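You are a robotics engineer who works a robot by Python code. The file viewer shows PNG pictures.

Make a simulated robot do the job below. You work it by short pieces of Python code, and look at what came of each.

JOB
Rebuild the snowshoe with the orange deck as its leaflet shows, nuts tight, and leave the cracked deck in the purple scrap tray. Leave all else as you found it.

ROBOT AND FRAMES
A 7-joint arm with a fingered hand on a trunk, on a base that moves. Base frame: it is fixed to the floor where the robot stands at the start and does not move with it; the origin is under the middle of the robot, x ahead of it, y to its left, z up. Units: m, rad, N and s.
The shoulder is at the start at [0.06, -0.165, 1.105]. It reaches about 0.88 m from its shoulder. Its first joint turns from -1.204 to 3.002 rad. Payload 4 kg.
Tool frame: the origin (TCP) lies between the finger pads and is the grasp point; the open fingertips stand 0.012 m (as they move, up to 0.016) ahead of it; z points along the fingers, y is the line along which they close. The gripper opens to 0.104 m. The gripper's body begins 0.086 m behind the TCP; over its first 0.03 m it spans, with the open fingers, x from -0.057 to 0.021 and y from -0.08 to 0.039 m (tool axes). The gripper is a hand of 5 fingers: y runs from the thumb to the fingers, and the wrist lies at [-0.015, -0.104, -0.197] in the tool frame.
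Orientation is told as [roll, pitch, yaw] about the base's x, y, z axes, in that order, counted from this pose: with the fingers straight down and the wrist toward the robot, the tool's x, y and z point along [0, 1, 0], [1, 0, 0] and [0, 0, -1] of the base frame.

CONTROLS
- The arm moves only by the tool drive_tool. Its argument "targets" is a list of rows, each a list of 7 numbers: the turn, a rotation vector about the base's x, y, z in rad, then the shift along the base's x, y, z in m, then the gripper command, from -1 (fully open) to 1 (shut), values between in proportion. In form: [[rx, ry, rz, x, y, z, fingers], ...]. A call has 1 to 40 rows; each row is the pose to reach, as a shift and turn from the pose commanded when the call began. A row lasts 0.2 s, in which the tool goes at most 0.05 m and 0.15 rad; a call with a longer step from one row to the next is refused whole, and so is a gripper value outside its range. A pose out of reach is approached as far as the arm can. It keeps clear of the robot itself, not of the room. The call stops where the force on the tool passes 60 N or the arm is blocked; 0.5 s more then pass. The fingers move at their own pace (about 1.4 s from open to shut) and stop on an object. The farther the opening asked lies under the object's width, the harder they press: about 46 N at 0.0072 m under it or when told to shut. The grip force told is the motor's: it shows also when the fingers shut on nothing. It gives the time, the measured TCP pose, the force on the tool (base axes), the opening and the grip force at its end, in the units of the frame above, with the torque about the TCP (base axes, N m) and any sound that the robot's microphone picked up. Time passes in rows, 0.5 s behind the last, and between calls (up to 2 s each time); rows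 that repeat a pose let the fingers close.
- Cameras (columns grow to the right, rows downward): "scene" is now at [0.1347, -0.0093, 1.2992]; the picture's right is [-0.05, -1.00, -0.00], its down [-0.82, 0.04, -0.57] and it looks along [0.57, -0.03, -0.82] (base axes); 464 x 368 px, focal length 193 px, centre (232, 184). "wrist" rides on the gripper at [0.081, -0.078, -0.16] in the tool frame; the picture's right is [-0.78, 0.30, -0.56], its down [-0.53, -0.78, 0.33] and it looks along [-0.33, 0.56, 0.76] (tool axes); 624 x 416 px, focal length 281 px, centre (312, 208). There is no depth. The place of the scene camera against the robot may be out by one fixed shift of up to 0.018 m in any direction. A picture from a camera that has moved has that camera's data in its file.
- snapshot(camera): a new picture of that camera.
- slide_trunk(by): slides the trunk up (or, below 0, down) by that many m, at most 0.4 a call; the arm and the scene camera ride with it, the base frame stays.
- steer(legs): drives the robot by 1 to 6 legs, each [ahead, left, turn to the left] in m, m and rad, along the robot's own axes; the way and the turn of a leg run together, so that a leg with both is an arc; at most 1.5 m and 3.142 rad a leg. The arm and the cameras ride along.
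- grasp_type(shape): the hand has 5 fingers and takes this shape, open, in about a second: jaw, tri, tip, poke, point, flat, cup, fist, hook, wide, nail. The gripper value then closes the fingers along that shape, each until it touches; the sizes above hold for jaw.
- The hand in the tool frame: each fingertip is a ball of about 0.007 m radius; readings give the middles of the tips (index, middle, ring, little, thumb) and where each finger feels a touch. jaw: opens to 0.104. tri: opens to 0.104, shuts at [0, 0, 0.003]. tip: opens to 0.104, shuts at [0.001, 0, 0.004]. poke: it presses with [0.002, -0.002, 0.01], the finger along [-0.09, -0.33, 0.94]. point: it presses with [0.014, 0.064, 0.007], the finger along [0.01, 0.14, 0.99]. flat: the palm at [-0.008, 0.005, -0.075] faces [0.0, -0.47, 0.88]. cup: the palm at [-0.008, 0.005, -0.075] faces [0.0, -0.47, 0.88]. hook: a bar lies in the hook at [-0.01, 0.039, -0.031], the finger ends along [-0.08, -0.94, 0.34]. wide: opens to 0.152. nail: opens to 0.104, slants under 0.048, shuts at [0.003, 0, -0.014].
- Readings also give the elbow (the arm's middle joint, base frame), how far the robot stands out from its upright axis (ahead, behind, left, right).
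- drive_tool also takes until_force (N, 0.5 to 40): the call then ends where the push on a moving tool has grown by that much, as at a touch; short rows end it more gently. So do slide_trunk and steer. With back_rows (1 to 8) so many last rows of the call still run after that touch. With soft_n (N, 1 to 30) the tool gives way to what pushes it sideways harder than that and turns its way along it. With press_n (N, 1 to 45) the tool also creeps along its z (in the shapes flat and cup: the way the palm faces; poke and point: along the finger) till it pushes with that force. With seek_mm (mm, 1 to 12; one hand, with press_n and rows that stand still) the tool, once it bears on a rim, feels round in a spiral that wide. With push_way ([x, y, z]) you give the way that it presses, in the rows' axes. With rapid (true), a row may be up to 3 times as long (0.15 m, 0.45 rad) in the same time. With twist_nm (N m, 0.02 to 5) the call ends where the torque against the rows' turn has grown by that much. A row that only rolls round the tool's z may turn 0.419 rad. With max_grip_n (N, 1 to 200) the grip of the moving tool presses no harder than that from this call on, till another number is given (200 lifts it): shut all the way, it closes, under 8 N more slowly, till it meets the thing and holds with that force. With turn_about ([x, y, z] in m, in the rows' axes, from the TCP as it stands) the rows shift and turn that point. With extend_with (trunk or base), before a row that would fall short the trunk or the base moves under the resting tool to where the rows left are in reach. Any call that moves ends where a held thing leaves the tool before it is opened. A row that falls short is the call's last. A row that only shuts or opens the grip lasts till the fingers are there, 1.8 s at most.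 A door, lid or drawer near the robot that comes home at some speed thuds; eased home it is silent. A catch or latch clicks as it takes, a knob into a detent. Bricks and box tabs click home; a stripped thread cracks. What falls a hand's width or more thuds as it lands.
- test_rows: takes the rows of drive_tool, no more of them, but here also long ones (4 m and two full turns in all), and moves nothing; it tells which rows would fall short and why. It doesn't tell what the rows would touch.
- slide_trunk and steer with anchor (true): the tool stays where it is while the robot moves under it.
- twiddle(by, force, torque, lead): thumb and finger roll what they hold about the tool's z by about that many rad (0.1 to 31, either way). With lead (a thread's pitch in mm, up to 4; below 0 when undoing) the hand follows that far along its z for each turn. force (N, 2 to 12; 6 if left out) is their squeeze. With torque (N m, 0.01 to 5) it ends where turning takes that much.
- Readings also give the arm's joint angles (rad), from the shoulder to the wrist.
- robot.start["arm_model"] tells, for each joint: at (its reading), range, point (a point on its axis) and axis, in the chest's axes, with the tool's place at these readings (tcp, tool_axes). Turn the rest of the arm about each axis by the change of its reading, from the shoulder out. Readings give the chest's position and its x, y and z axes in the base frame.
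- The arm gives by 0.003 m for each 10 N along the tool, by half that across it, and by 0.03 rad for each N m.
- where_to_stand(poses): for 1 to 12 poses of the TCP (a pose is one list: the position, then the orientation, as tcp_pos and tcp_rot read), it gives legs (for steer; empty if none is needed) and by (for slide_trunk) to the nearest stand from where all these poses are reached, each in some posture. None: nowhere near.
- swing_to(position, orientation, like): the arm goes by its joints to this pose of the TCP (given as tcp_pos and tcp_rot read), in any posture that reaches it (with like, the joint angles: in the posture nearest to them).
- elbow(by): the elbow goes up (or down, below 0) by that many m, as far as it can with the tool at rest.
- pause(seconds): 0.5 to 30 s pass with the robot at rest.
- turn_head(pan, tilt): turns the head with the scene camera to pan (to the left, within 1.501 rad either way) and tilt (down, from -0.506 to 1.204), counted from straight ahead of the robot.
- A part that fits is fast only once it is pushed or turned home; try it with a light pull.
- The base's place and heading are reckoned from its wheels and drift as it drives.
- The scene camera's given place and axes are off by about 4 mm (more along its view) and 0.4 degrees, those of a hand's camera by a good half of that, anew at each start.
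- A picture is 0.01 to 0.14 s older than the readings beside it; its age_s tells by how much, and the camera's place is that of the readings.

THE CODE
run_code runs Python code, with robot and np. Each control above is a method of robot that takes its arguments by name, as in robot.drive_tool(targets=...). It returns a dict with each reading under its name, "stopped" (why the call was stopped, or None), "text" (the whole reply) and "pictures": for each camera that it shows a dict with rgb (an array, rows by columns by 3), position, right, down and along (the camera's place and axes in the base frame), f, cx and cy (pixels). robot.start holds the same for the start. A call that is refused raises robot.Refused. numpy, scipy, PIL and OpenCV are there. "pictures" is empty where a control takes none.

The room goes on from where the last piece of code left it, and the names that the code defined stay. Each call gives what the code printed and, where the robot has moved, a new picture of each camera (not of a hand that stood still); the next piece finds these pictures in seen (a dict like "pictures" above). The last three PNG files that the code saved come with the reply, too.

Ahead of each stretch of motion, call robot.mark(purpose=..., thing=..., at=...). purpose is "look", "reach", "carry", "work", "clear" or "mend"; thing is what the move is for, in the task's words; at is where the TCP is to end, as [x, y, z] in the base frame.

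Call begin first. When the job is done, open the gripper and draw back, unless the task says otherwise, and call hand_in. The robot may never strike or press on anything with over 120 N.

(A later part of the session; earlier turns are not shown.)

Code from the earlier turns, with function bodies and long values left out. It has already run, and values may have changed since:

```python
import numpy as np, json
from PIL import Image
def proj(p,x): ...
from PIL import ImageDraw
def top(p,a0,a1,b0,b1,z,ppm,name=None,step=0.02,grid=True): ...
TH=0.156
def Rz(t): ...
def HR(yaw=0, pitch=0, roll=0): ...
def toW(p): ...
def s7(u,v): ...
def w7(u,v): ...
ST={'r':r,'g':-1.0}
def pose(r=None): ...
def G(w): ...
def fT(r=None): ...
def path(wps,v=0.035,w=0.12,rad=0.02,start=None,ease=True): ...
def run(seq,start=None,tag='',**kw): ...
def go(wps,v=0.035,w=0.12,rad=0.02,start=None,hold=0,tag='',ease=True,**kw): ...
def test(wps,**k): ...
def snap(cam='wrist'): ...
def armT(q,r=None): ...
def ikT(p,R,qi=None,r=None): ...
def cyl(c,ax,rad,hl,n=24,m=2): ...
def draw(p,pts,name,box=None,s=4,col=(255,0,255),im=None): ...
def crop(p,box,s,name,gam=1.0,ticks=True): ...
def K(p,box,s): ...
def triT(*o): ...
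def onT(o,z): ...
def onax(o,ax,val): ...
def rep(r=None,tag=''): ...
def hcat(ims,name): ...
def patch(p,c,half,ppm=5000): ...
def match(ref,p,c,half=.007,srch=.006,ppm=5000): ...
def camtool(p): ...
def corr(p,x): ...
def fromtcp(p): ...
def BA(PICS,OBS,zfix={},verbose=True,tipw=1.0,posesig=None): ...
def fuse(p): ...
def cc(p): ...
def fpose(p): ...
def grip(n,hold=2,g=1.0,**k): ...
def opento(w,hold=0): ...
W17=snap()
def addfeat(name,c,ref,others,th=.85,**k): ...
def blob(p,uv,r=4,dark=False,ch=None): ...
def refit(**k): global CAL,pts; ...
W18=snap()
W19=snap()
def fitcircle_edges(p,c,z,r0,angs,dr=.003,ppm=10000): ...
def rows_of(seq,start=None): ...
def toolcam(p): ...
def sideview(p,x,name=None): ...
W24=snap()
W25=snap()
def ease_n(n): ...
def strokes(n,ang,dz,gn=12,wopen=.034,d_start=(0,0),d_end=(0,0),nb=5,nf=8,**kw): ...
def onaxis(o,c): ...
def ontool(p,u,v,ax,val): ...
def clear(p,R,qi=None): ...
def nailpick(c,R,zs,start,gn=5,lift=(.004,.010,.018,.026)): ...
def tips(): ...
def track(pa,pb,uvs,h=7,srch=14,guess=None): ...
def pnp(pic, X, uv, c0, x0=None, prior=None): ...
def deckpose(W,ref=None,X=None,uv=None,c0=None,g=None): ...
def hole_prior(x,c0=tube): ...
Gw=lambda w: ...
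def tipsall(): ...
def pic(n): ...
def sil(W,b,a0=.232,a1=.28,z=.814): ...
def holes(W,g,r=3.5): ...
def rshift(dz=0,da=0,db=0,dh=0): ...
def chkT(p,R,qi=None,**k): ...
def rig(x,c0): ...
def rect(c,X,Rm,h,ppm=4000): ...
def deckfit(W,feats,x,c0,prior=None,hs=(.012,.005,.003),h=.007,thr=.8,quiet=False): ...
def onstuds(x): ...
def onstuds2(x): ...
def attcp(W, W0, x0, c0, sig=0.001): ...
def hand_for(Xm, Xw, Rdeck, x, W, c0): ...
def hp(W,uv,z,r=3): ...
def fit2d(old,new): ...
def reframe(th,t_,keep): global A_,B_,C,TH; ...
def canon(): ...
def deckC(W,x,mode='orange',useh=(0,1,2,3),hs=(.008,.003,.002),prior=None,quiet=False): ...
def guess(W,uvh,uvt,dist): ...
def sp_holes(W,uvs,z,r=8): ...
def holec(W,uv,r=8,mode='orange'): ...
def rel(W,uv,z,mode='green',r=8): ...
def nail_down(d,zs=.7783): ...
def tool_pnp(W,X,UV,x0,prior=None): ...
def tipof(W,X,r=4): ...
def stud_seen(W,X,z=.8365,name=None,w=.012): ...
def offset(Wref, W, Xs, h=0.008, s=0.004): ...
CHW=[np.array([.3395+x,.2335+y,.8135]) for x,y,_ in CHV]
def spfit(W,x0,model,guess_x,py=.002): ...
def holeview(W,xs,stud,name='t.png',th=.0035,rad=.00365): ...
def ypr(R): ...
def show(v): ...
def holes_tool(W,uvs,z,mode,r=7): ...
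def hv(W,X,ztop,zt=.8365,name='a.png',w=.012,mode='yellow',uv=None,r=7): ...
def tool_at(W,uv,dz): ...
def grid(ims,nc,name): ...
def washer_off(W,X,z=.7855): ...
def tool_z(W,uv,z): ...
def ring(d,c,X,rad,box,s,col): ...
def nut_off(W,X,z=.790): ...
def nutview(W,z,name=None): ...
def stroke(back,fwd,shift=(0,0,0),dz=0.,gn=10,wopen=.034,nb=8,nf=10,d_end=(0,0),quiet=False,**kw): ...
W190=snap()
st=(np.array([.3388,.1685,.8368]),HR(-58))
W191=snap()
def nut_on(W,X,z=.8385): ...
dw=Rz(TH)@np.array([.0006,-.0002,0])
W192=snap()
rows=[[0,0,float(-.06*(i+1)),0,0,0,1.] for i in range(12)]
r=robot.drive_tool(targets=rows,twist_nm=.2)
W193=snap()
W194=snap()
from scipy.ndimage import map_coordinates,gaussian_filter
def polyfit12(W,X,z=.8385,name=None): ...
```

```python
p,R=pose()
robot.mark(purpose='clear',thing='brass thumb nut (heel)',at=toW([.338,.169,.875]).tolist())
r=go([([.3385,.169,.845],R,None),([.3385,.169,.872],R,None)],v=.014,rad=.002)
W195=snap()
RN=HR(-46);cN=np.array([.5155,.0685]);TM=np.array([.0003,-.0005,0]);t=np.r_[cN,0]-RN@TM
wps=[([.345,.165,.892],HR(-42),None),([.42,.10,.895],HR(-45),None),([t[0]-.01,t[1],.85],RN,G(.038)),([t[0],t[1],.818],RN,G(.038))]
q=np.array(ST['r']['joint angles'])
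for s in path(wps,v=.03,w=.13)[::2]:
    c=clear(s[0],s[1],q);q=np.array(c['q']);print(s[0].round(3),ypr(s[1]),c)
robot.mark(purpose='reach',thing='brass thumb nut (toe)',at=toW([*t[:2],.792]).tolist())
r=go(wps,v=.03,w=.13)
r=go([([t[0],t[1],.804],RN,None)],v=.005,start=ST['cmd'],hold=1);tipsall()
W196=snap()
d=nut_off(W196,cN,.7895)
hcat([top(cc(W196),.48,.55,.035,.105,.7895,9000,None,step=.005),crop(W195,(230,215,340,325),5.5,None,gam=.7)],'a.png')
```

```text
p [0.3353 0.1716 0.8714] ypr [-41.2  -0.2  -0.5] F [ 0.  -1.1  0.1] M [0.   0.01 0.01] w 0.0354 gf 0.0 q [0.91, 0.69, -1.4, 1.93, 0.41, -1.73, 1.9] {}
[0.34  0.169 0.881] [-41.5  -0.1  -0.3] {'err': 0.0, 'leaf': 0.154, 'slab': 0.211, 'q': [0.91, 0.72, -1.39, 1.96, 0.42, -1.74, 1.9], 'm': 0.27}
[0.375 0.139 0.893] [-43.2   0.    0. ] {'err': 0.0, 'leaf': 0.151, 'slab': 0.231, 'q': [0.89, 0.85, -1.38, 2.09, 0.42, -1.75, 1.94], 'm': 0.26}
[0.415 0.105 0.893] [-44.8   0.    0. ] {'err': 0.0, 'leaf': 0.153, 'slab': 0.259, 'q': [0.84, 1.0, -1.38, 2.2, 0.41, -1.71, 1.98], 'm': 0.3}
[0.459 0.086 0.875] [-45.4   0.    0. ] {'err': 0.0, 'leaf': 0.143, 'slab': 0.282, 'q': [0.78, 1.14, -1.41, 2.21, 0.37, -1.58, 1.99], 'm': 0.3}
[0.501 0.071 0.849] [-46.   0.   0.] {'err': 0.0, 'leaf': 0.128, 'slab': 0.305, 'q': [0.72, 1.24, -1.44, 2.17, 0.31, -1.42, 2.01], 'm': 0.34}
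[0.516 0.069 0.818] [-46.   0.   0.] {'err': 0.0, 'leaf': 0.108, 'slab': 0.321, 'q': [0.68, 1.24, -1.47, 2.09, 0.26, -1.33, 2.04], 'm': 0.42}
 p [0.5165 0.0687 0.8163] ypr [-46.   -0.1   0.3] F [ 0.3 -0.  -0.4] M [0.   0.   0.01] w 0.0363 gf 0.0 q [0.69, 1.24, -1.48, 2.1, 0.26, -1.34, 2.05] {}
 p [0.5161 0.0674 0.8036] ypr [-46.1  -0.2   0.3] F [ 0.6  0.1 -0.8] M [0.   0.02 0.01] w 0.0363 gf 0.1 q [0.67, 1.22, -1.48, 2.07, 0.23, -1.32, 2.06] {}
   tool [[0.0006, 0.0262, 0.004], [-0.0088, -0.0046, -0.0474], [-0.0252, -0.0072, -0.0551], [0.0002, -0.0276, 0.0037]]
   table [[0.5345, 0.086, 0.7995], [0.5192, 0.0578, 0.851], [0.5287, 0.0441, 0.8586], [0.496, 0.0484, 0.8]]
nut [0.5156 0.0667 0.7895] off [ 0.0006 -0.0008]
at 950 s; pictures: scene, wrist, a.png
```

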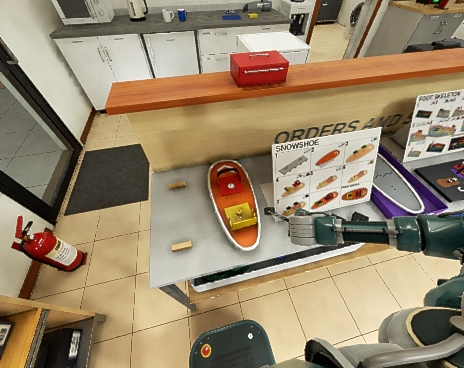

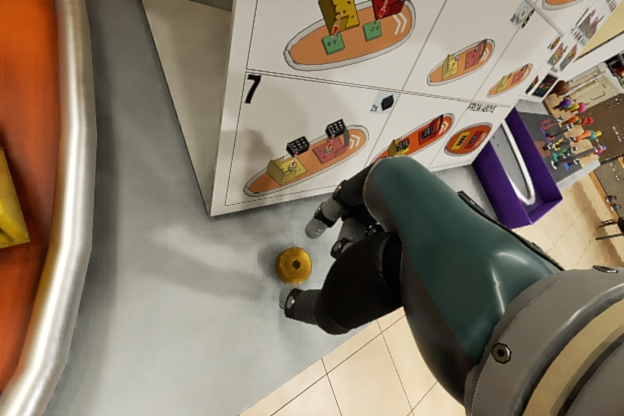

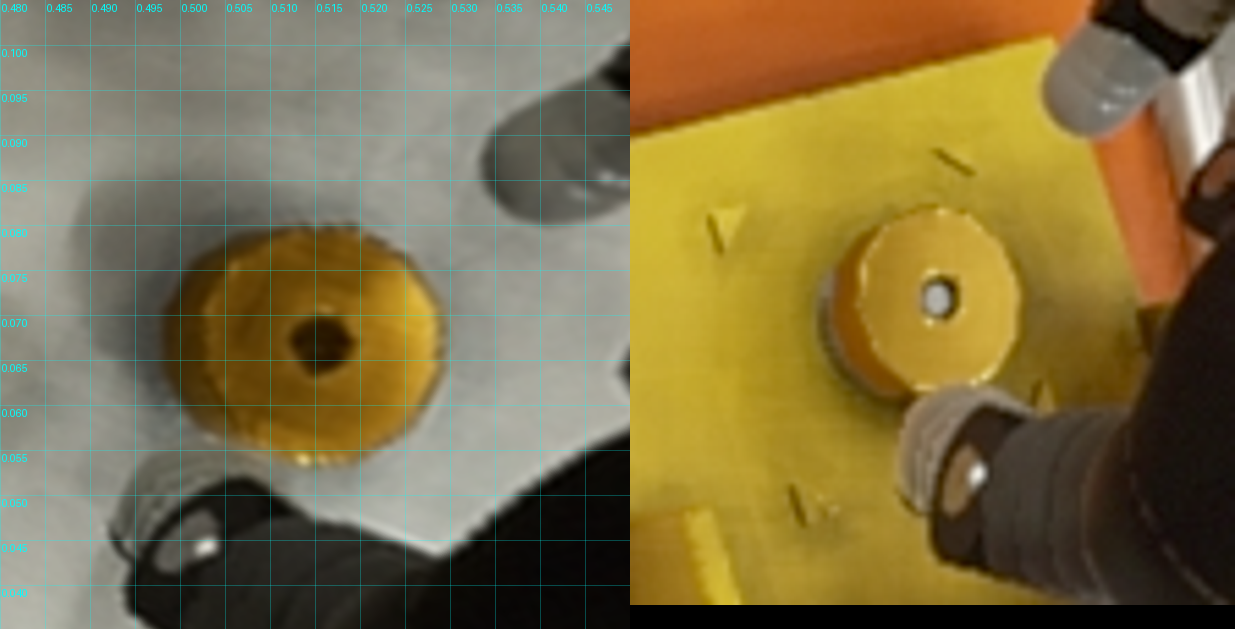

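```python
d=nut_off(W196,cN,.791);p,R=pose()
r=go([([p[0]+d[0],p[1]+d[1],.799],R,None),([p[0]+d[0],p[1]+d[1],.7908],R,None)],v=.003,rad=.001,until_force=2.5);tipsall()
W197=snap()
d=nut_off(W197,cN,.791);dt=R.T@np.r_[d,0];print(dt)
if abs(dt[0])<.002 and pose()[0][2]<.7932:
    grip(10,hold=3);tipsall()
    W198=snap();p,R=pose()
    robot.mark(purpose='carry',thing='brass thumb nut (toe)',at=toW([.339,.298,.843]).tolist())
    run([(p+[0,0,z],R,1.) for z in (.003,.009,.017,.026,.034)]);W199=snap();tipsall()
    hcat([nutview(W198,.001),nutview(W199,.001)],'a.png')
hcat([crop(W,(255,235,325,305),7,None,gam=.7) for W in (W18,W195)],'b.png')
```

```text
nut [0.5147 0.0668 0.791 ] off [-0.0003 -0.0007]
 p [0.5167 0.067  0.7927] ypr [-46.1  -0.2   0.3] F [-0.  -0.2 -0.5] M [-0.02  0.   -0.04] w 0.0392 gf 0.1 q [0.65, 1.2, -1.49, 2.04, 0.22, -1.31, 2.07] {'stopped': "stopped in row 6: the force on the tool changed by as much as was asked; the commanded pose now lies on the row's line, as far along as the tool got"}
   tool [[0.0006, 0.0262, 0.004], [-0.0088, -0.0046, -0.0474], [-0.0252, -0.0072, -0.0551], [0.0002, -0.0276, 0.0037]]
   table [[0.5351, 0.0856, 0.7886], [0.5198, 0.0574, 0.8401], [0.5294, 0.0437, 0.8477], [0.4967, 0.048, 0.7891]]
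nut [0.5141 0.0668 0.791 ] off [-0.0018  0.0002]
[ 1.36613315e-03 -1.19977283e-03  1.29961006e-05]
grip p [0.5165 0.0668 0.7929] ypr [-46.1  -0.1   0.3] F [ 0.5 -0.4 -0.2] M [ 0.01 -0.01  0.01] w 0.0177 gf 10.0 q [0.65, 1.2, -1.49, 2.04, 0.21, -1.31, 2.07] {'mean force': [-0.11, -0.14, 0.12], 'touch': [[0.001, 0.011, 0.0041], None, None, None, [0.0001, -0.014, 0.0029]]}
   tool [[-0.0006, 0.015, 0.004], [-0.0083, -0.0036, -0.054], [-0.0241, -0.0067, -0.0615], [-0.0004, -0.0187, 0.0026]]
   table [[0.5277, 0.0768, 0.7889], [0.5199, 0.0582, 0.8469], [0.5287, 0.0446, 0.8543], [0.5033, 0.0535, 0.7903]]
 p [0.5155 0.0671 0.8266] ypr [-46.1  -0.2   0.3] F [0.2 0.8 0.2] M [-0.   -0.02 -0.01] w 0.0176 gf 10.4 q [0.68, 1.25, -1.45, 2.13, 0.27, -1.36, 2.03] {'touch': [[-0.0001, 0.011, 0.0047], None, None, None, [0.0003, -0.0136, 0.0025]]}
   tool [[-0.0006, 0.015, 0.004], [-0.009, -0.0024, -0.0597], [-0.0249, -0.0041, -0.0659], [-0.0004, -0.0187, 0.0026]]
   table [[0.5267, 0.0771, 0.8225], [0.5205, 0.0589, 0.8863], [0.5303, 0.0462, 0.8924], [0.5023, 0.0539, 0.8241]]
at 956 s; pictures: scene, wrist, a.png, b.png
```

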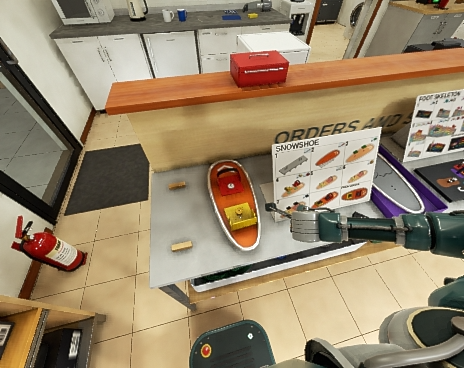

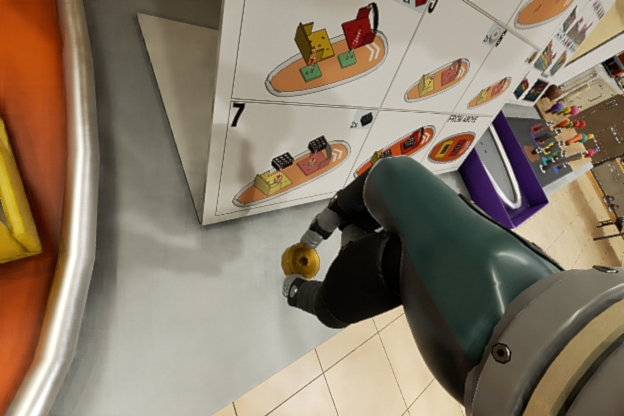

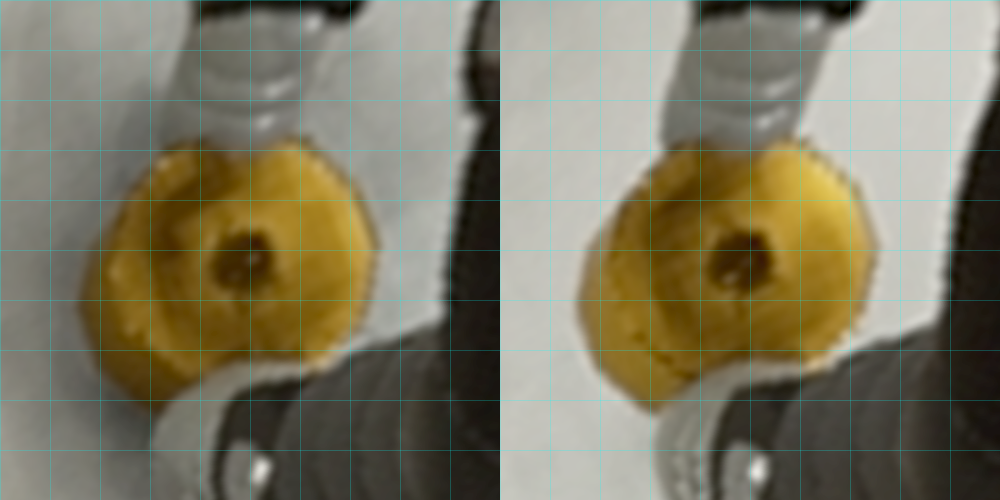

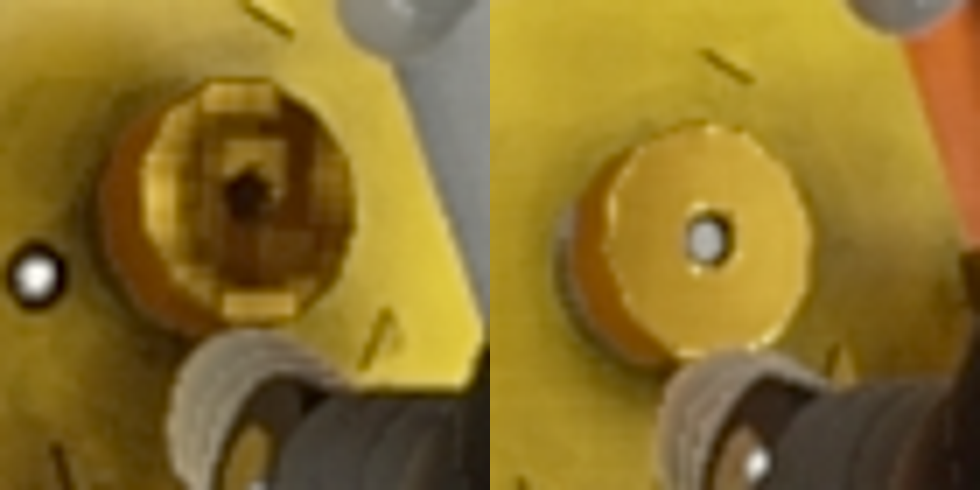

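```python
ims=[]
for W,X in ((W17,(.3373,.169)),(W18,(.3373,.169)),(W19,(.3373,.169)),(W24,(.3384,.298)),(W25,(.3384,.298)),(W191,(.3373,.169)),(W194,(.3373,.169)),(W195,(.3373,.169))):
    im=top(cc(W),X[0]-.022,X[0]+.022,X[1]-.022,X[1]+.022,.8385,9000,None,grid=False);ims.append(Image.fromarray(((np.asarray(im)/255.)**.5*255).astype('uint8')))
grid(ims,4,'a.png')
```

```text
at 956 s; pictures: a.png
```

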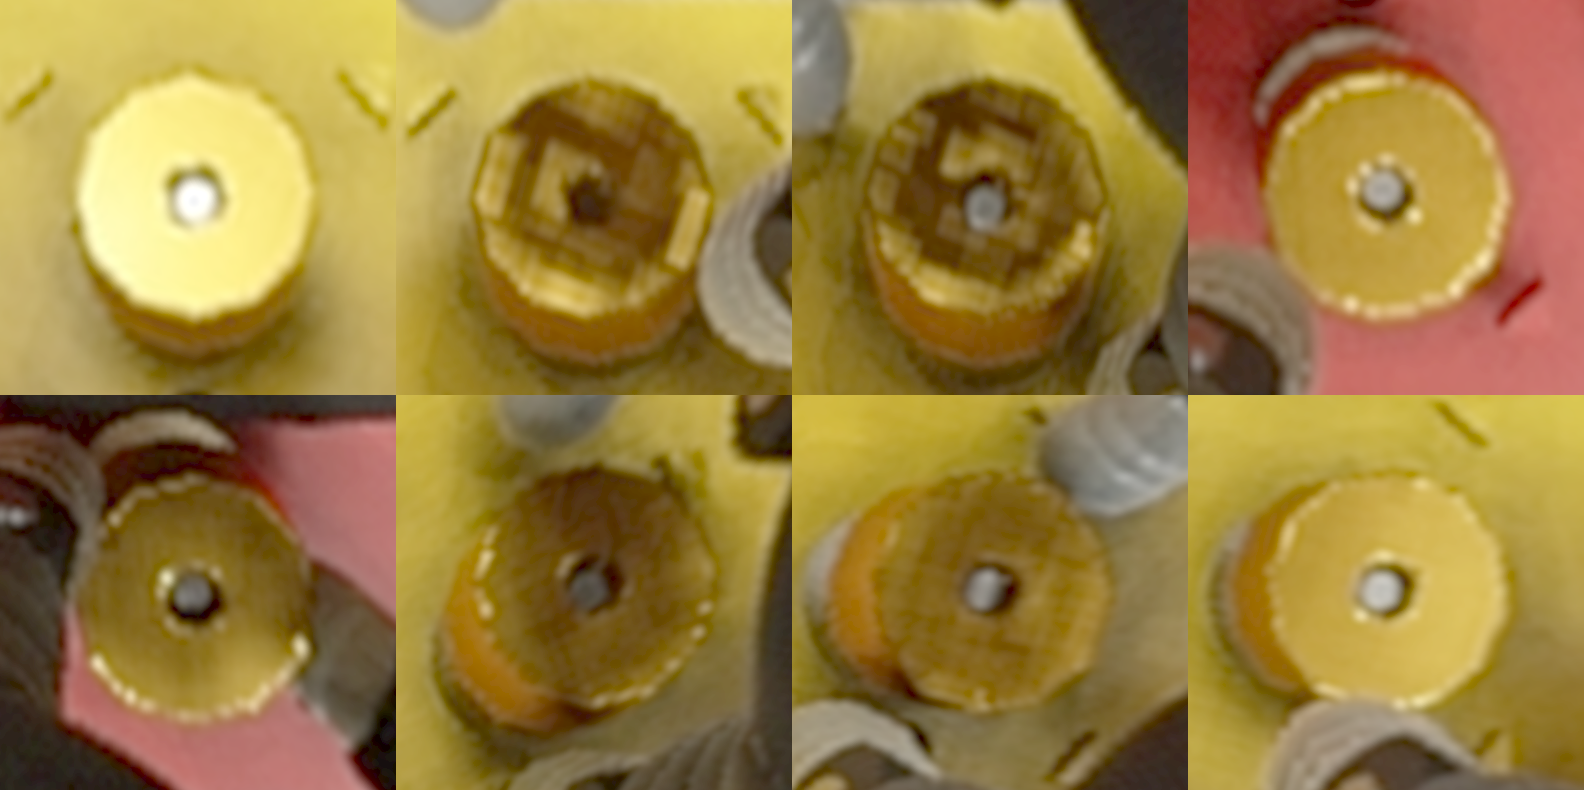

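```python
HN=np.array([.0009,-.0013,.0095]);RT=HR(-47)
tgt=np.array([.3385,.2995,0])-RT@HN;print(tgt)
wps=[([.50,.07,.885],RT,None),([.40,.135,.902],RT,None),([.345,.26,.897],RT,None),([tgt[0],tgt[1],.887],RT,None)]
q=np.array(ST['r']['joint angles'])
for s in path(wps,v=.03,w=.12)[::2]:
    c=clear(s[0],s[1],q);q=np.array(c['q']);print(s[0].round(3),ypr(s[1]),c)
r=go(wps,v=.03,w=.12)
r=go([([tgt[0],tgt[1],.876],RT,None)],v=.004,start=ST['cmd'],hold=1)
W200=snap()
hcat([crop(W200,(245,220,335,310),7,None,gam=.7),top(cc(W200),.32,.36,.28,.32,.8365,16000,None,step=.005)],'a.png');nutview(W200,.001).save('b.png')
```

```text
[0.34006456 0.29972838 0.0095    ]
[0.513 0.068 0.838] [-46.3  -0.2   0.3] {'err': 0.0, 'leaf': 0.119, 'slab': 0.312, 'q': [0.7, 1.26, -1.44, 2.14, 0.3, -1.37, 2.02], 'm': 0.37}
[0.493 0.075 0.884] [-47.   0.   0.] {'err': 0.0, 'leaf': 0.142, 'slab': 0.287, 'q': [0.77, 1.25, -1.39, 2.24, 0.39, -1.51, 1.98], 'm': 0.27}
[0.448 0.104 0.894] [-47.   0.   0.] {'err': 0.0, 'leaf': 0.14, 'slab': 0.256, 'q': [0.83, 1.09, -1.37, 2.2, 0.43, -1.65, 1.97], 'm': 0.32}
[0.403 0.136 0.901] [-47.   0.   0.] {'err': 0.0, 'leaf': 0.139, 'slab': 0.223, 'q': [0.89, 0.92, -1.36, 2.11, 0.46, -1.75, 1.96], 'm': 0.26}
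[0.378 0.185 0.9  ] [-47.   0.   0.] {'err': 0.0, 'leaf': 0.124, 'slab': 0.178, 'q': [0.95, 0.78, -1.35, 1.93, 0.48, -1.74, 1.9], 'm': 0.27}
[0.356 0.236 0.898] [-47.   0.   0.] {'err': 0.0, 'leaf': 0.119, 'slab': 0.134, 'q': [1.0, 0.65, -1.34, 1.73, 0.49, -1.7, 1.84], 'm': 0.31}
[0.341 0.289 0.89 ] [-47.   0.   0.] {'err': 0.0, 'leaf': 0.123, 'slab': 0.1, 'q': [1.05, 0.53, -1.34, 1.49, 0.49, -1.61, 1.76], 'm': 0.4}
 p [0.34   0.2996 0.8878] ypr [-47.1   0.2   0.1] F [ 0.1 -0.5  0. ] M [ 0.    0.   -0.01] w 0.0176 gf 10.4 q [1.06, 0.51, -1.34, 1.46, 0.49, -1.61, 1.76] {'touch': [[-0.0001, 0.0113, 0.0038], None, None, None, [0.0006, -0.0141, 0.0029]]}
 p [0.3407 0.2991 0.878 ] ypr [-47.1   0.2   0.2] F [ 0.3 -0.6 -0.5] M [-0.01 -0.03 -0.03] w 0.0176 gf 9.9 q [1.04, 0.5, -1.35, 1.44, 0.48, -1.58, 1.76] {'touch': [[-0.0002, 0.011, 0.0034], None, None, None, [-0.0003, -0.0142, 0.003]]}
at 961 s; pictures: scene, wrist, a.png, b.png
```

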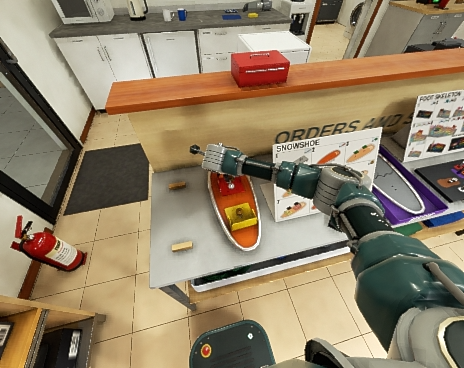

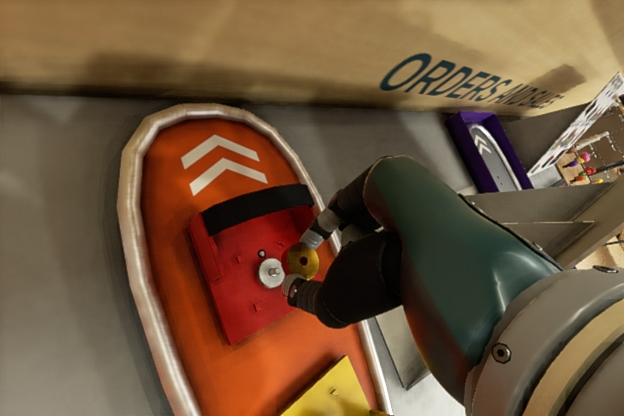

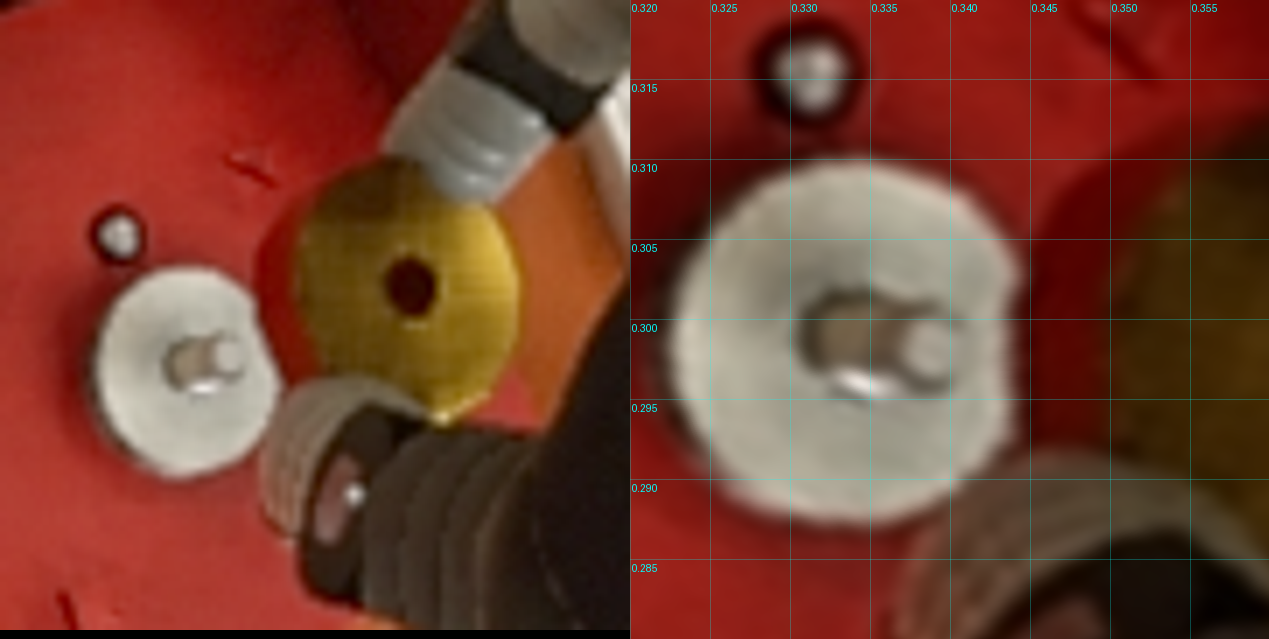

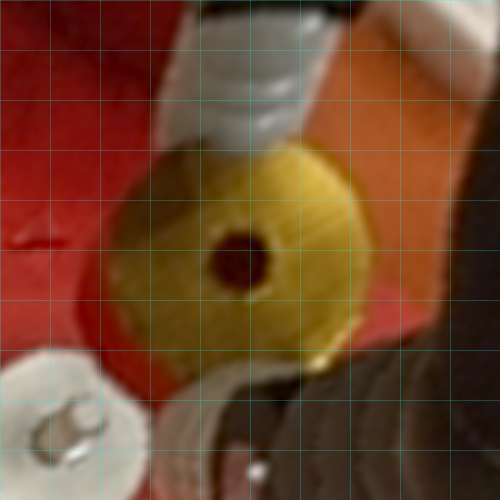

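```python
HN=np.array([.0012,-.0014,.0095]);SREF=np.array([.339,.2982])
p,R=fpose(W200);d=SREF-(p+R@HN)[:2];print('d',d)
p,R=pose()
r=go([([p[0]+d[0],p[1]+d[1],.864],R,None),([p[0]+d[0],p[1]+d[1],.8515],R,None)],v=.005,rad=.001,until_force=3)
W201=snap()
XT2=list(CHW)+[np.array(x) for x in [(.339,.3158,.8215),(.318,.319,.823),(.318,.277,.823),(.291,.263,.8215)]]
D=offset(W200,W201,XT2,h=.006)
p,R=fpose(W201);print('hole',p+R@HN);print(D[:,:2])
hcat([crop(W201,(245,220,335,310),6,None,gam=.7),nutview(W201,.001)],'a.png')
```

```text
d [ 0.00076373 -0.00041931]
 p [0.3404 0.3014 0.85  ] ypr [-47.1   0.2   0.1] F [-0.3  0.1 -0.1] M [ 0.02  0.02 -0.01] w 0.0176 gf 9.9 q [1.0, 0.48, -1.36, 1.38, 0.44, -1.53, 1.77] {'touch': [[-0.001, 0.0113, 0.0037], None, None, None, [-0.0002, -0.0141, 0.0029]]}
offsets mm [[-0.5, 1.7], [-0.6, 1.5], [-0.6, 1.5], [-0.7, 1.6], [-0.7, 1.5], [-0.7, 1.5], [-0.5, 1.5]]
hole [0.33785911 0.30049749 0.84029218]
[[0.3055 0.386 ]
 [0.3395 0.4055]
 [0.3735 0.386 ]
 [0.3055 0.41  ]
 [0.3395 0.4295]
 [0.3735 0.41  ]
 [0.291  0.263 ]]
at 963 s; pictures: scene, wrist, a.png
```

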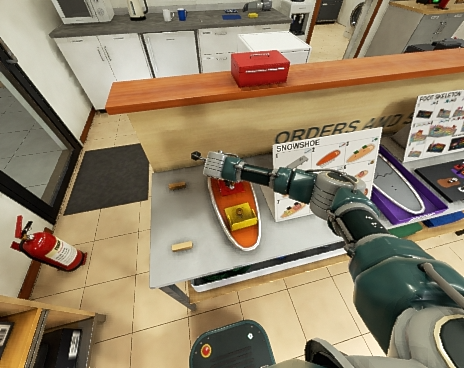

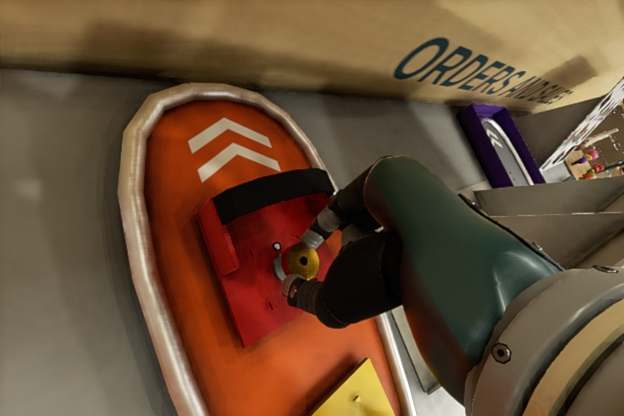

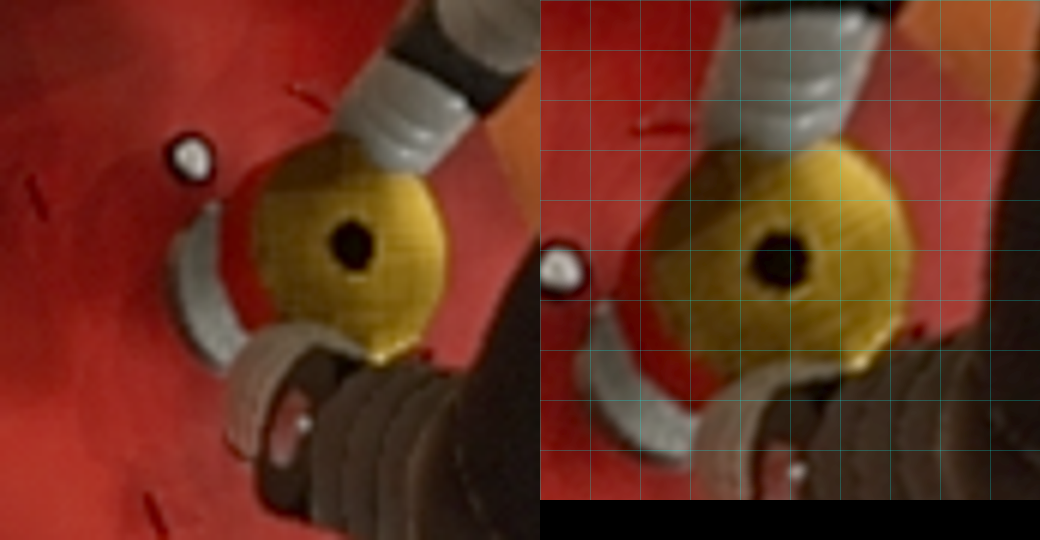

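```python
p,R=pose();d=np.array([.0005,-.0008])
r=go([([p[0]+d[0],p[1]+d[1],.8487],R,None),([p[0]+d[0],p[1]+d[1],.839],R,None)],v=.0015,rad=.0005,until_force=3)
W202=snap()
D=offset(W200,W202,XT2,h=.006)
p,R=fpose(W202);print('hole',p+R@HN)
hcat([crop(W202,(245,220,335,310),6,None,gam=.7),nutview(W202,.001)],'a.png')
```

```text
p [0.341  0.2994 0.8443] ypr [-47.1   0.3   0.2] F [-2.8  0.2 -0.4] M [ 0.02 -0.01  0.  ] w 0.0175 gf 9.7 q [0.99, 0.48, -1.36, 1.38, 0.44, -1.52, 1.78] {'stopped': "stopped in row 8: the force on the tool changed by as much as was asked; the commanded pose now lies on the row's line, as far along as the tool got", 'touch': [[0.0015, 0.0112, 0.0041], None, None, None, [0.0009, -0.0141, 0.0026]]}
offsets mm [[0.1, 1.5], [0.2, 1.4], [0.1, 1.4], [0.0, 1.4], [0.1, 1.4], [0.1, 1.4], [-0.2, 1.2]]
hole [0.33863028 0.29890893 0.83505514]
at 965 s; pictures: scene, wrist, a.png
```

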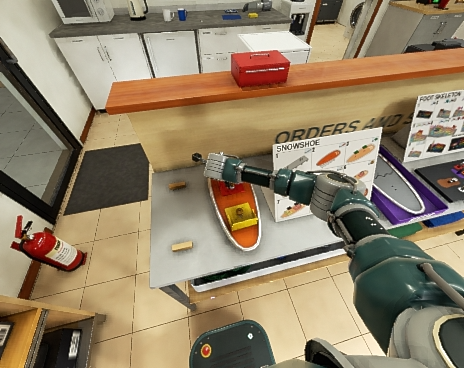

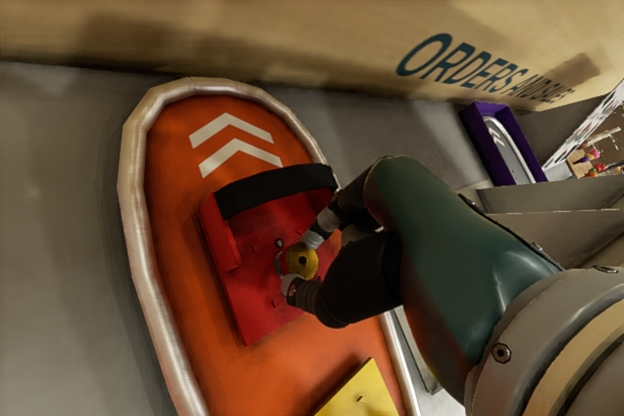

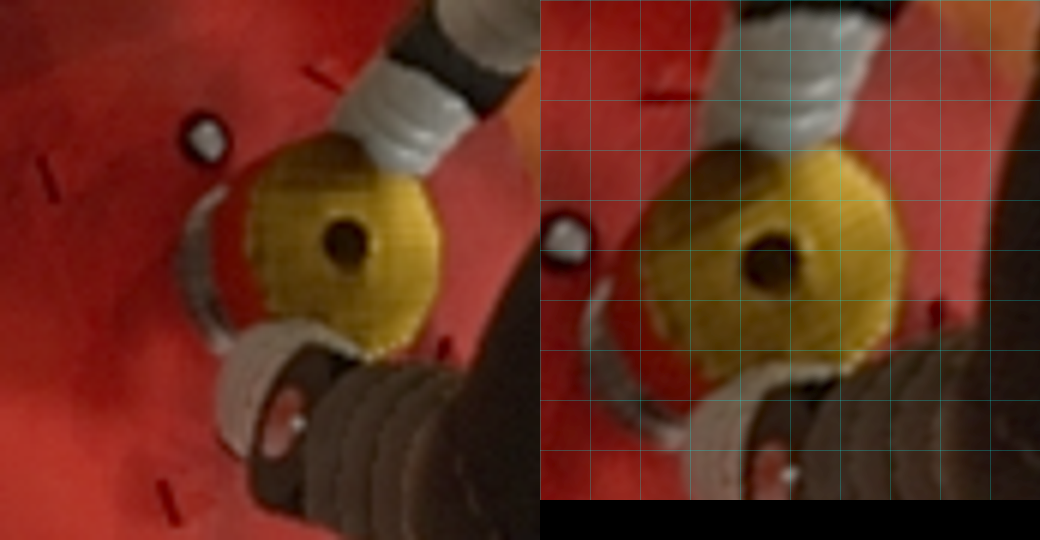

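```python
robot.mark(purpose='work',thing='brass thumb nut (toe)',at=toW([.339,.299,.838]).tolist())
dw=Rz(TH)@np.array([-.0007,.0002,0])
r=robot.drive_tool(targets=[[0,0,0,float(dw[0]),float(dw[1]),0,1.]]*7,press_n=3);ST['r']=r;rep()
W203=snap()
hcat([crop(W203,(245,220,335,310),6,None,gam=.7),nutview(W203,.001)],'a.png')
```

```text
p [0.3408 0.2993 0.8438] ypr [-47.    0.3   0.3] F [-0.4  2.1  3.1] M [ 0.01 -0.   -0.01] w 0.0177 gf 10.0 q [0.99, 0.48, -1.36, 1.38, 0.43, -1.52, 1.78] {'mean force': [-0.89, 1.35, 2.45], 'touch': [[0.0016, 0.0105, 0.004], None, None, None, [0.0005, -0.0132, 0.0035]]}
at 966 s; pictures: scene, wrist, a.png
```

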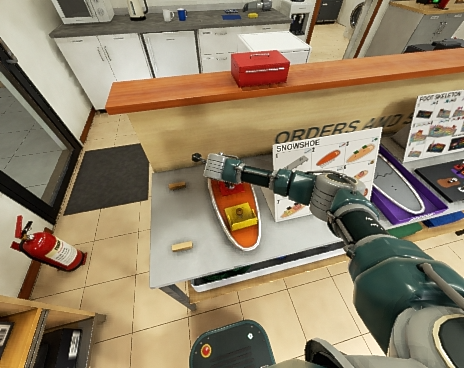

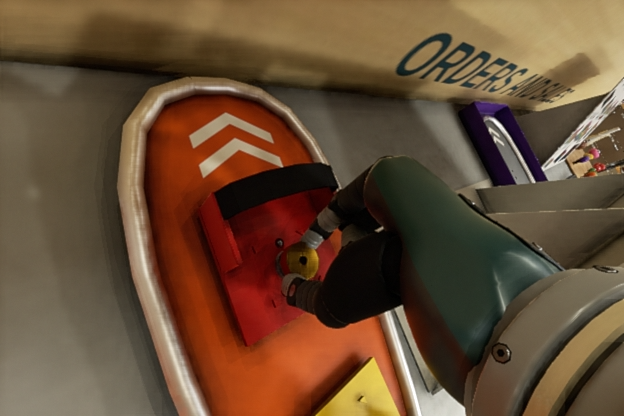

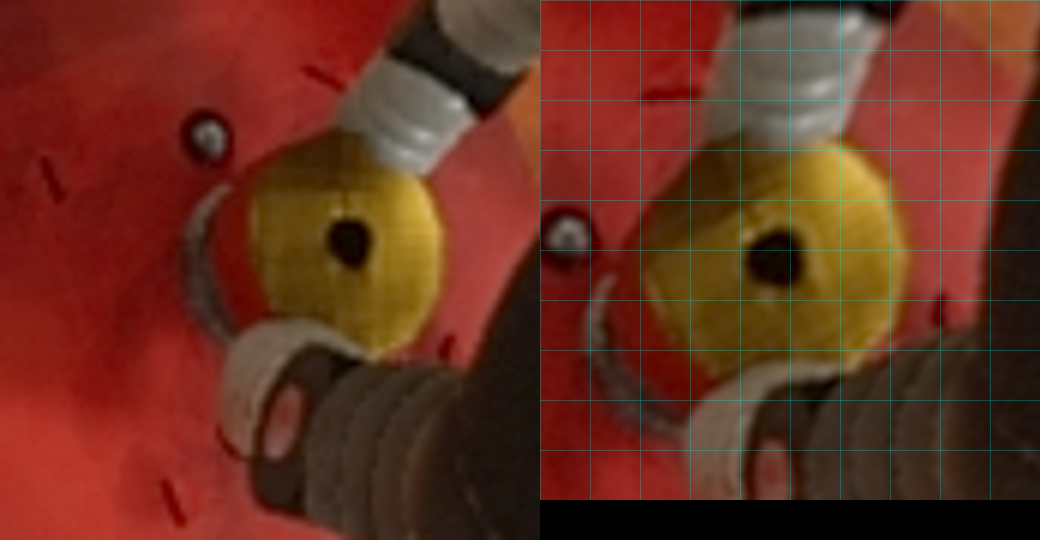

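```python
p,R=pose();S=p+R@np.array([.0013,-.0011,0]);print(S)
fix=np.array([-.0002,.0003,0])
seq=[]
for s in list(ease_n(8))+[1]:
    Q=Rz(-np.radians(67)*s);seq.append((S+fix*min(1,3*s)+Q@(p-S),Q@R,1.))
r=run(seq,press_n=2)
W204=snap()
p,R=fpose(W204);print(p+R@np.array([.0013,-.0011,0]))
hcat([crop(W204,(245,220,335,310),6,None,gam=.7),nutview(W204,.001)],'a.png')
```

```text
[0.3390814  0.29954936 0.8438023 ]
 p [0.3404 0.2988 0.8448] ypr [-114.2    0.3   -0.2] F [ 3.5 -0.2  2.2] M [-0.02 -0.01  0.01] w 0.0177 gf 10.2 q [1.05, 0.05, -1.04, 0.6, 0.47, -1.91, 2.43] {'touch': [[-0.0001, 0.0111, 0.0037], None, None, None, [-0.0003, -0.0151, 0.0028]]}
[0.3393097  0.29959182 0.8445208 ]
at 968 s; pictures: scene, wrist, a.png
```

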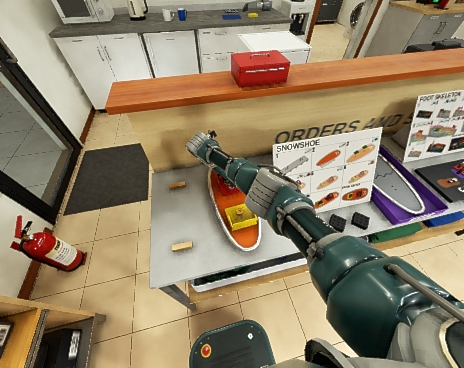

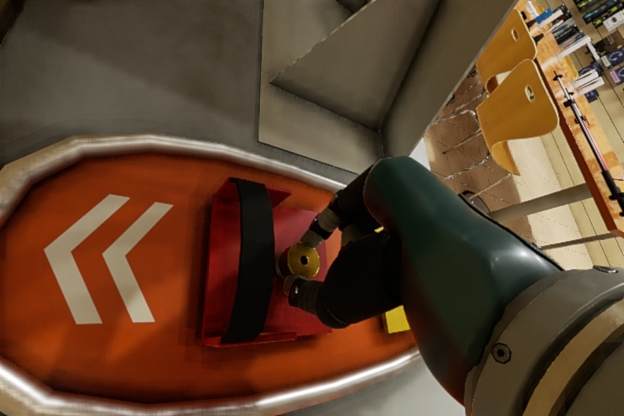

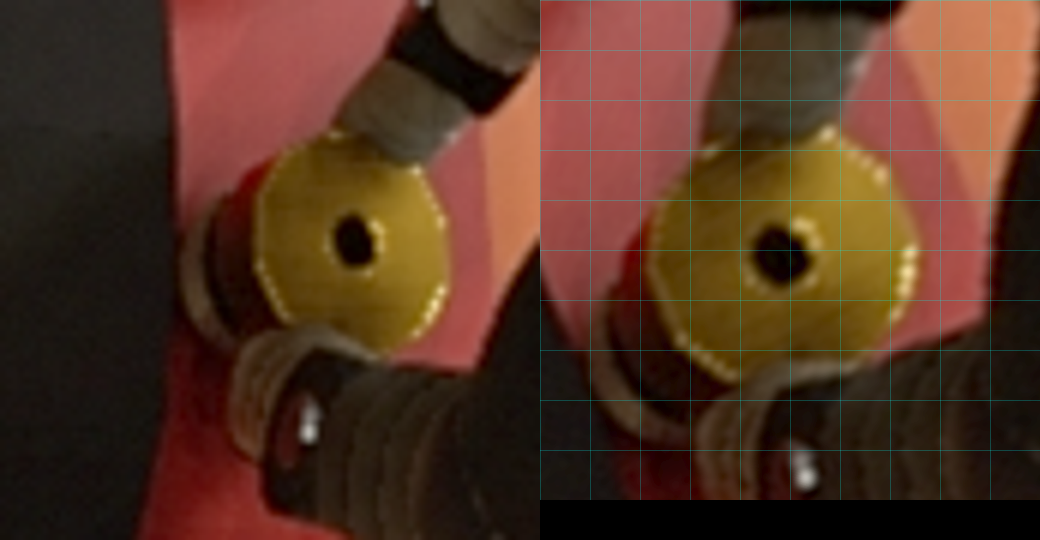

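```python
def strokes2(n,ang,shift=(0,0,0),dz=0.,gn=10,wopen=.034,nb=5,nf=7,d_end=(0,0),**kw):
    M=Rz(TH);de=M@np.r_[d_end,0];a=np.radians(ang);rows=[];pos=np.zeros(3)
    for i in range(n):
        st=pos-de+(M@np.array(shift,float) if i==0 else 0)
        rows.append([0,0,0,*pos,G(wopen)])
        for s in list(ease_n(nb))+[1]: rows.append([0,0,a*s,*(pos+(st-pos)*s),G(wopen)])
        rows+=[[0,0,a,*st,1.]]*2;en=st+de+np.array([0,0,dz])
        for s in list(ease_n(nf))+[1]: rows.append([0,0,a*(1-s),*(st+(en-st)*s),1.])
        pos=en
    r=robot.drive_tool(targets=[[float(x) for x in w] for w in rows],max_grip_n=gn,**kw);ST['r']=r;ST['g']=1.
    p,R=pose();print('t%.0f'%r['time_s'],p.round(4),ypr(R),'F',fT(r),'Mz',r['moment'][2],'w',r['width'],'gf',r['grip_force'],r['stopped'],r.get('sound'),[np.round(x,4).tolist() for x in r.get('touch',[]) if x])
    return r
DE=(.0008,-.0003)
r=strokes2(1,67,shift=(0,.0007,-.0022),dz=-.0007,d_end=DE,twist_nm=.15);NT=134
W205=snap()
if not r['stopped'] and np.hypot(*fT(r)[:2])<3.5:
    F=fT(r);r=strokes2(2,67,shift=np.clip(np.array([F[0],F[1],0])*.0001,-.0004,.0004),dz=-.00016,d_end=DE,twist_nm=.15);NT+=134
W206=snap()
hcat([nutview(W204,.001),nutview(W205,-.001),nutview(W206,-.001)],'a.png')
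```

```text
t974 [0.3387 0.3002 0.8406] [-1.138e+02  1.000e-01 -2.000e-01] F [-1.8 -0.1  0.1] Mz 0.05 w 0.0218 gf 9.6 None None [[0.0001, 0.0123, 0.0042], [-0.0016, -0.0134, 0.003]]
t985 [0.3381 0.2983 0.84  ] [-1.14e+02  2.00e-01 -1.00e-01] F [-2.5 -2.5  2.6] Mz 0.02 w 0.0201 gf 10.0 None None [[0.0005, 0.0124, 0.0043], [0.0017, -0.0121, 0.0026]]
at 985 s; pictures: scene, wrist, a.png
```

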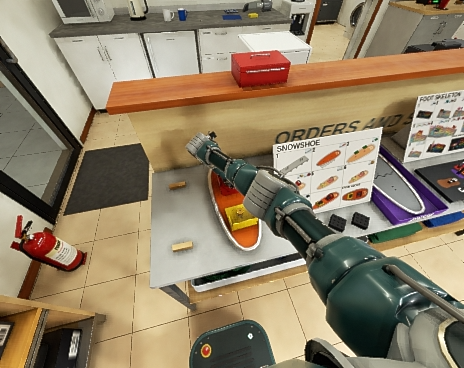

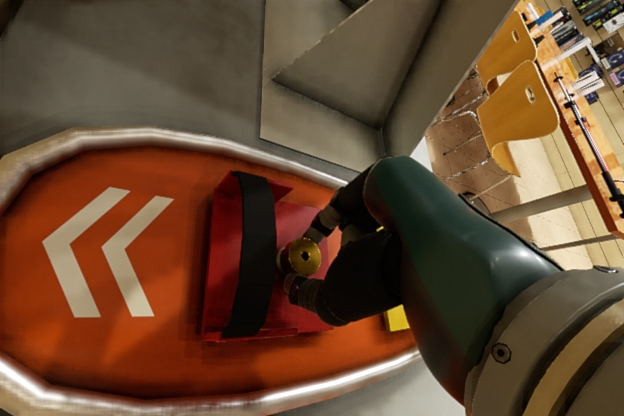

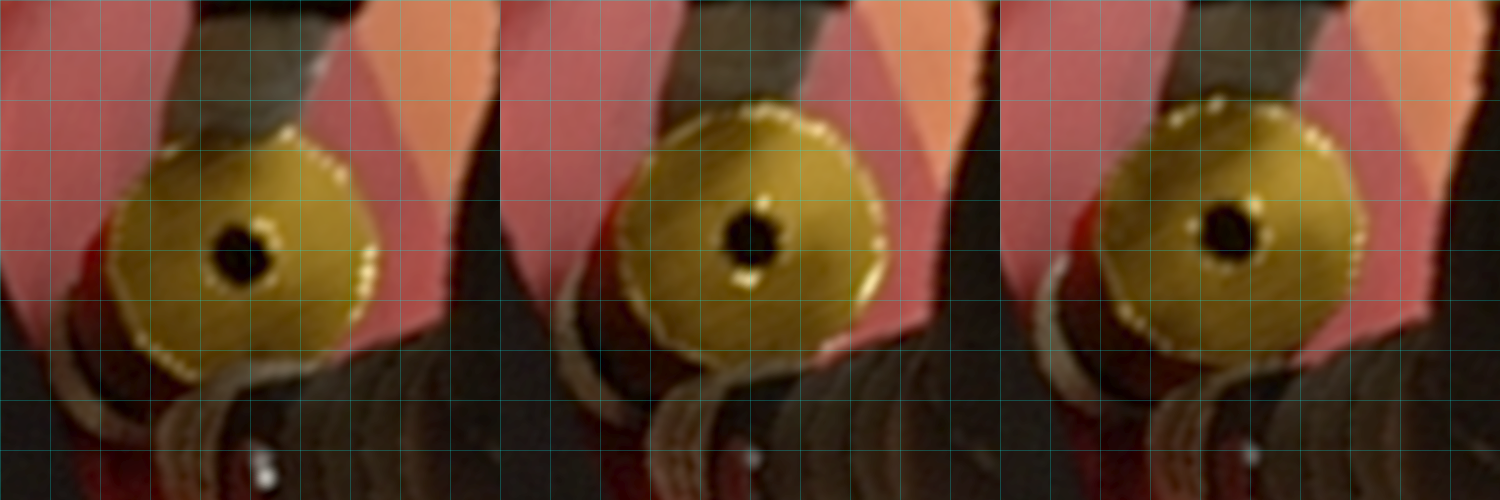

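```python
def ztop(N): return .8427-.0044*min(N,1440)/1440
hist=[]
d=nut_on(W206,(.339,.2996),ztop(NT))
for i in range(3):
    sh=np.clip(d*.5,-.001,.001)
    r=strokes2(2,67,shift=(*sh,.0005 if i==0 else 0),dz=-.00018,d_end=DE,twist_nm=.15);NT+=134
    W=snap();hist.append(W);d=nut_on(W,(.339,.2996),ztop(NT))
    if r['stopped'] or np.hypot(*fT(r)[:2])>4.5 or np.linalg.norm(d)>.003: break
print(NT)
hcat([nutview(W,-.002) for W in hist],'a.png')
```

```text
nut [0.3398 0.2999 0.8419] tcp [0.3378 0.2976 0.8396] off [0.0024 0.0015]
t995 [0.3397 0.2987 0.8401] [-1.142e+02  1.000e-01 -1.000e-01] F [-2.9 -0.7  0.4] Mz 0.02 w 0.0214 gf 10.4 None None [[0.0004, 0.0129, 0.0025], [-0.0005, -0.012, 0.003]]
nut [0.3399 0.298  0.8415] tcp [0.3387 0.2986 0.8403] off [ 0.0017 -0.0013]
t1006 [0.3408 0.2994 0.8404] [-1.142e+02  3.000e-01 -1.000e-01] F [-2.  -1.3  0. ] Mz 0.02 w 0.0203 gf 9.9 None None [[-0.001, 0.0113, 0.0041], [0.0004, -0.0142, 0.003]]
nut [0.34   0.2992 0.8411] tcp [0.3404 0.2987 0.8396] off [ 0.     -0.0003]
t1016 [0.3384 0.2983 0.8393] [-1.139e+02  3.000e-01 -1.000e-01] F [-1.8 -3.6  0.4] Mz 0.02 w 0.0213 gf 10.3 None None [[0.0022, 0.013, 0.0039], [0.0007, -0.0134, 0.0013]]
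nut [0.3396 0.2989 0.8407] tcp [0.3381 0.2973 0.8393] off [0.0019 0.0009]
670
at 1016 s; pictures: scene, wrist, a.png
```

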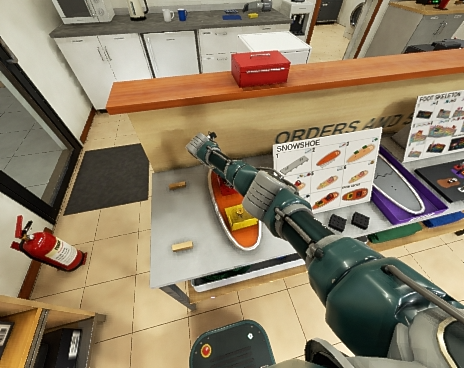

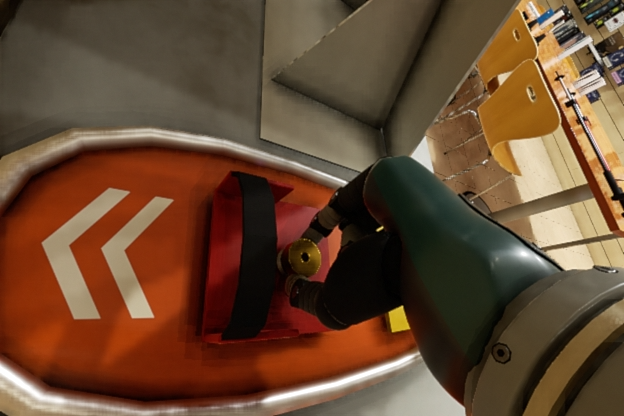

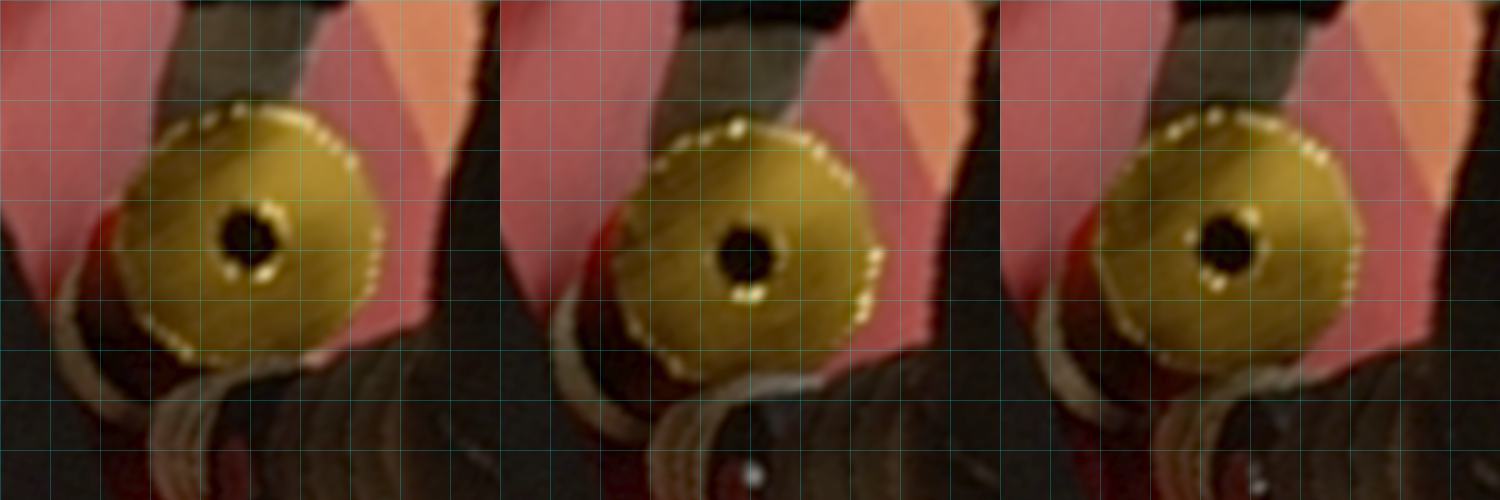

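```python
hist=[]
for i in range(5):
    sh=np.clip(d*.3,-.0007,.0007)
    r=strokes2(2,67,shift=(*sh,0),dz=-.0002,d_end=DE,twist_nm=.12);NT+=134
    W=snap();hist.append(W);d=nut_on(W,(.339,.2996),ztop(NT))
    if r['stopped'] or np.hypot(*fT(r)[:2])>5 or np.linalg.norm(d)>.0035 or r['moment'][2]>.08: break
print(NT)
hcat([nutview(W,-.002) for W in hist[-3:]],'a.png')
```

```text
t1028 [0.3399 0.2992 0.8399] [-114.     0.3   -0.4] F [-1.4 -0.4  0. ] Mz 0.02 w 0.0213 gf 6.3 None None [[0.0007, 0.0104, 0.0037], [0.0003, -0.0144, 0.0033]]
nut [0.3396 0.2994 0.8402] tcp [0.3403 0.2988 0.8398] off [-0.0003 -0.0001]
t1039 [0.3411 0.2978 0.8397] [-114.1    0.4   -0.2] F [-3.4 -3.  -0.7] Mz 0.03 w 0.0217 gf 10.2 None None [[-0.0008, 0.0109, 0.0038], [0.0007, -0.0146, 0.0031]]
nut [0.3401 0.2991 0.8398] tcp [0.34   0.2978 0.8393] off [0.0005 0.0006]
t1050 [0.341  0.2975 0.8397] [-113.6    0.2   -0.4] F [-2.1 -4.7  0.3] Mz 0.02 w 0.0199 gf 10.1 None None [[0.001, 0.0114, 0.0034], [0.0003, -0.0149, 0.0018]]
nut [0.3398 0.298  0.8394] tcp [0.3396 0.2965 0.8392] off [0.0006 0.0007]
1072
at 1050 s; pictures: scene, wrist, a.png
```

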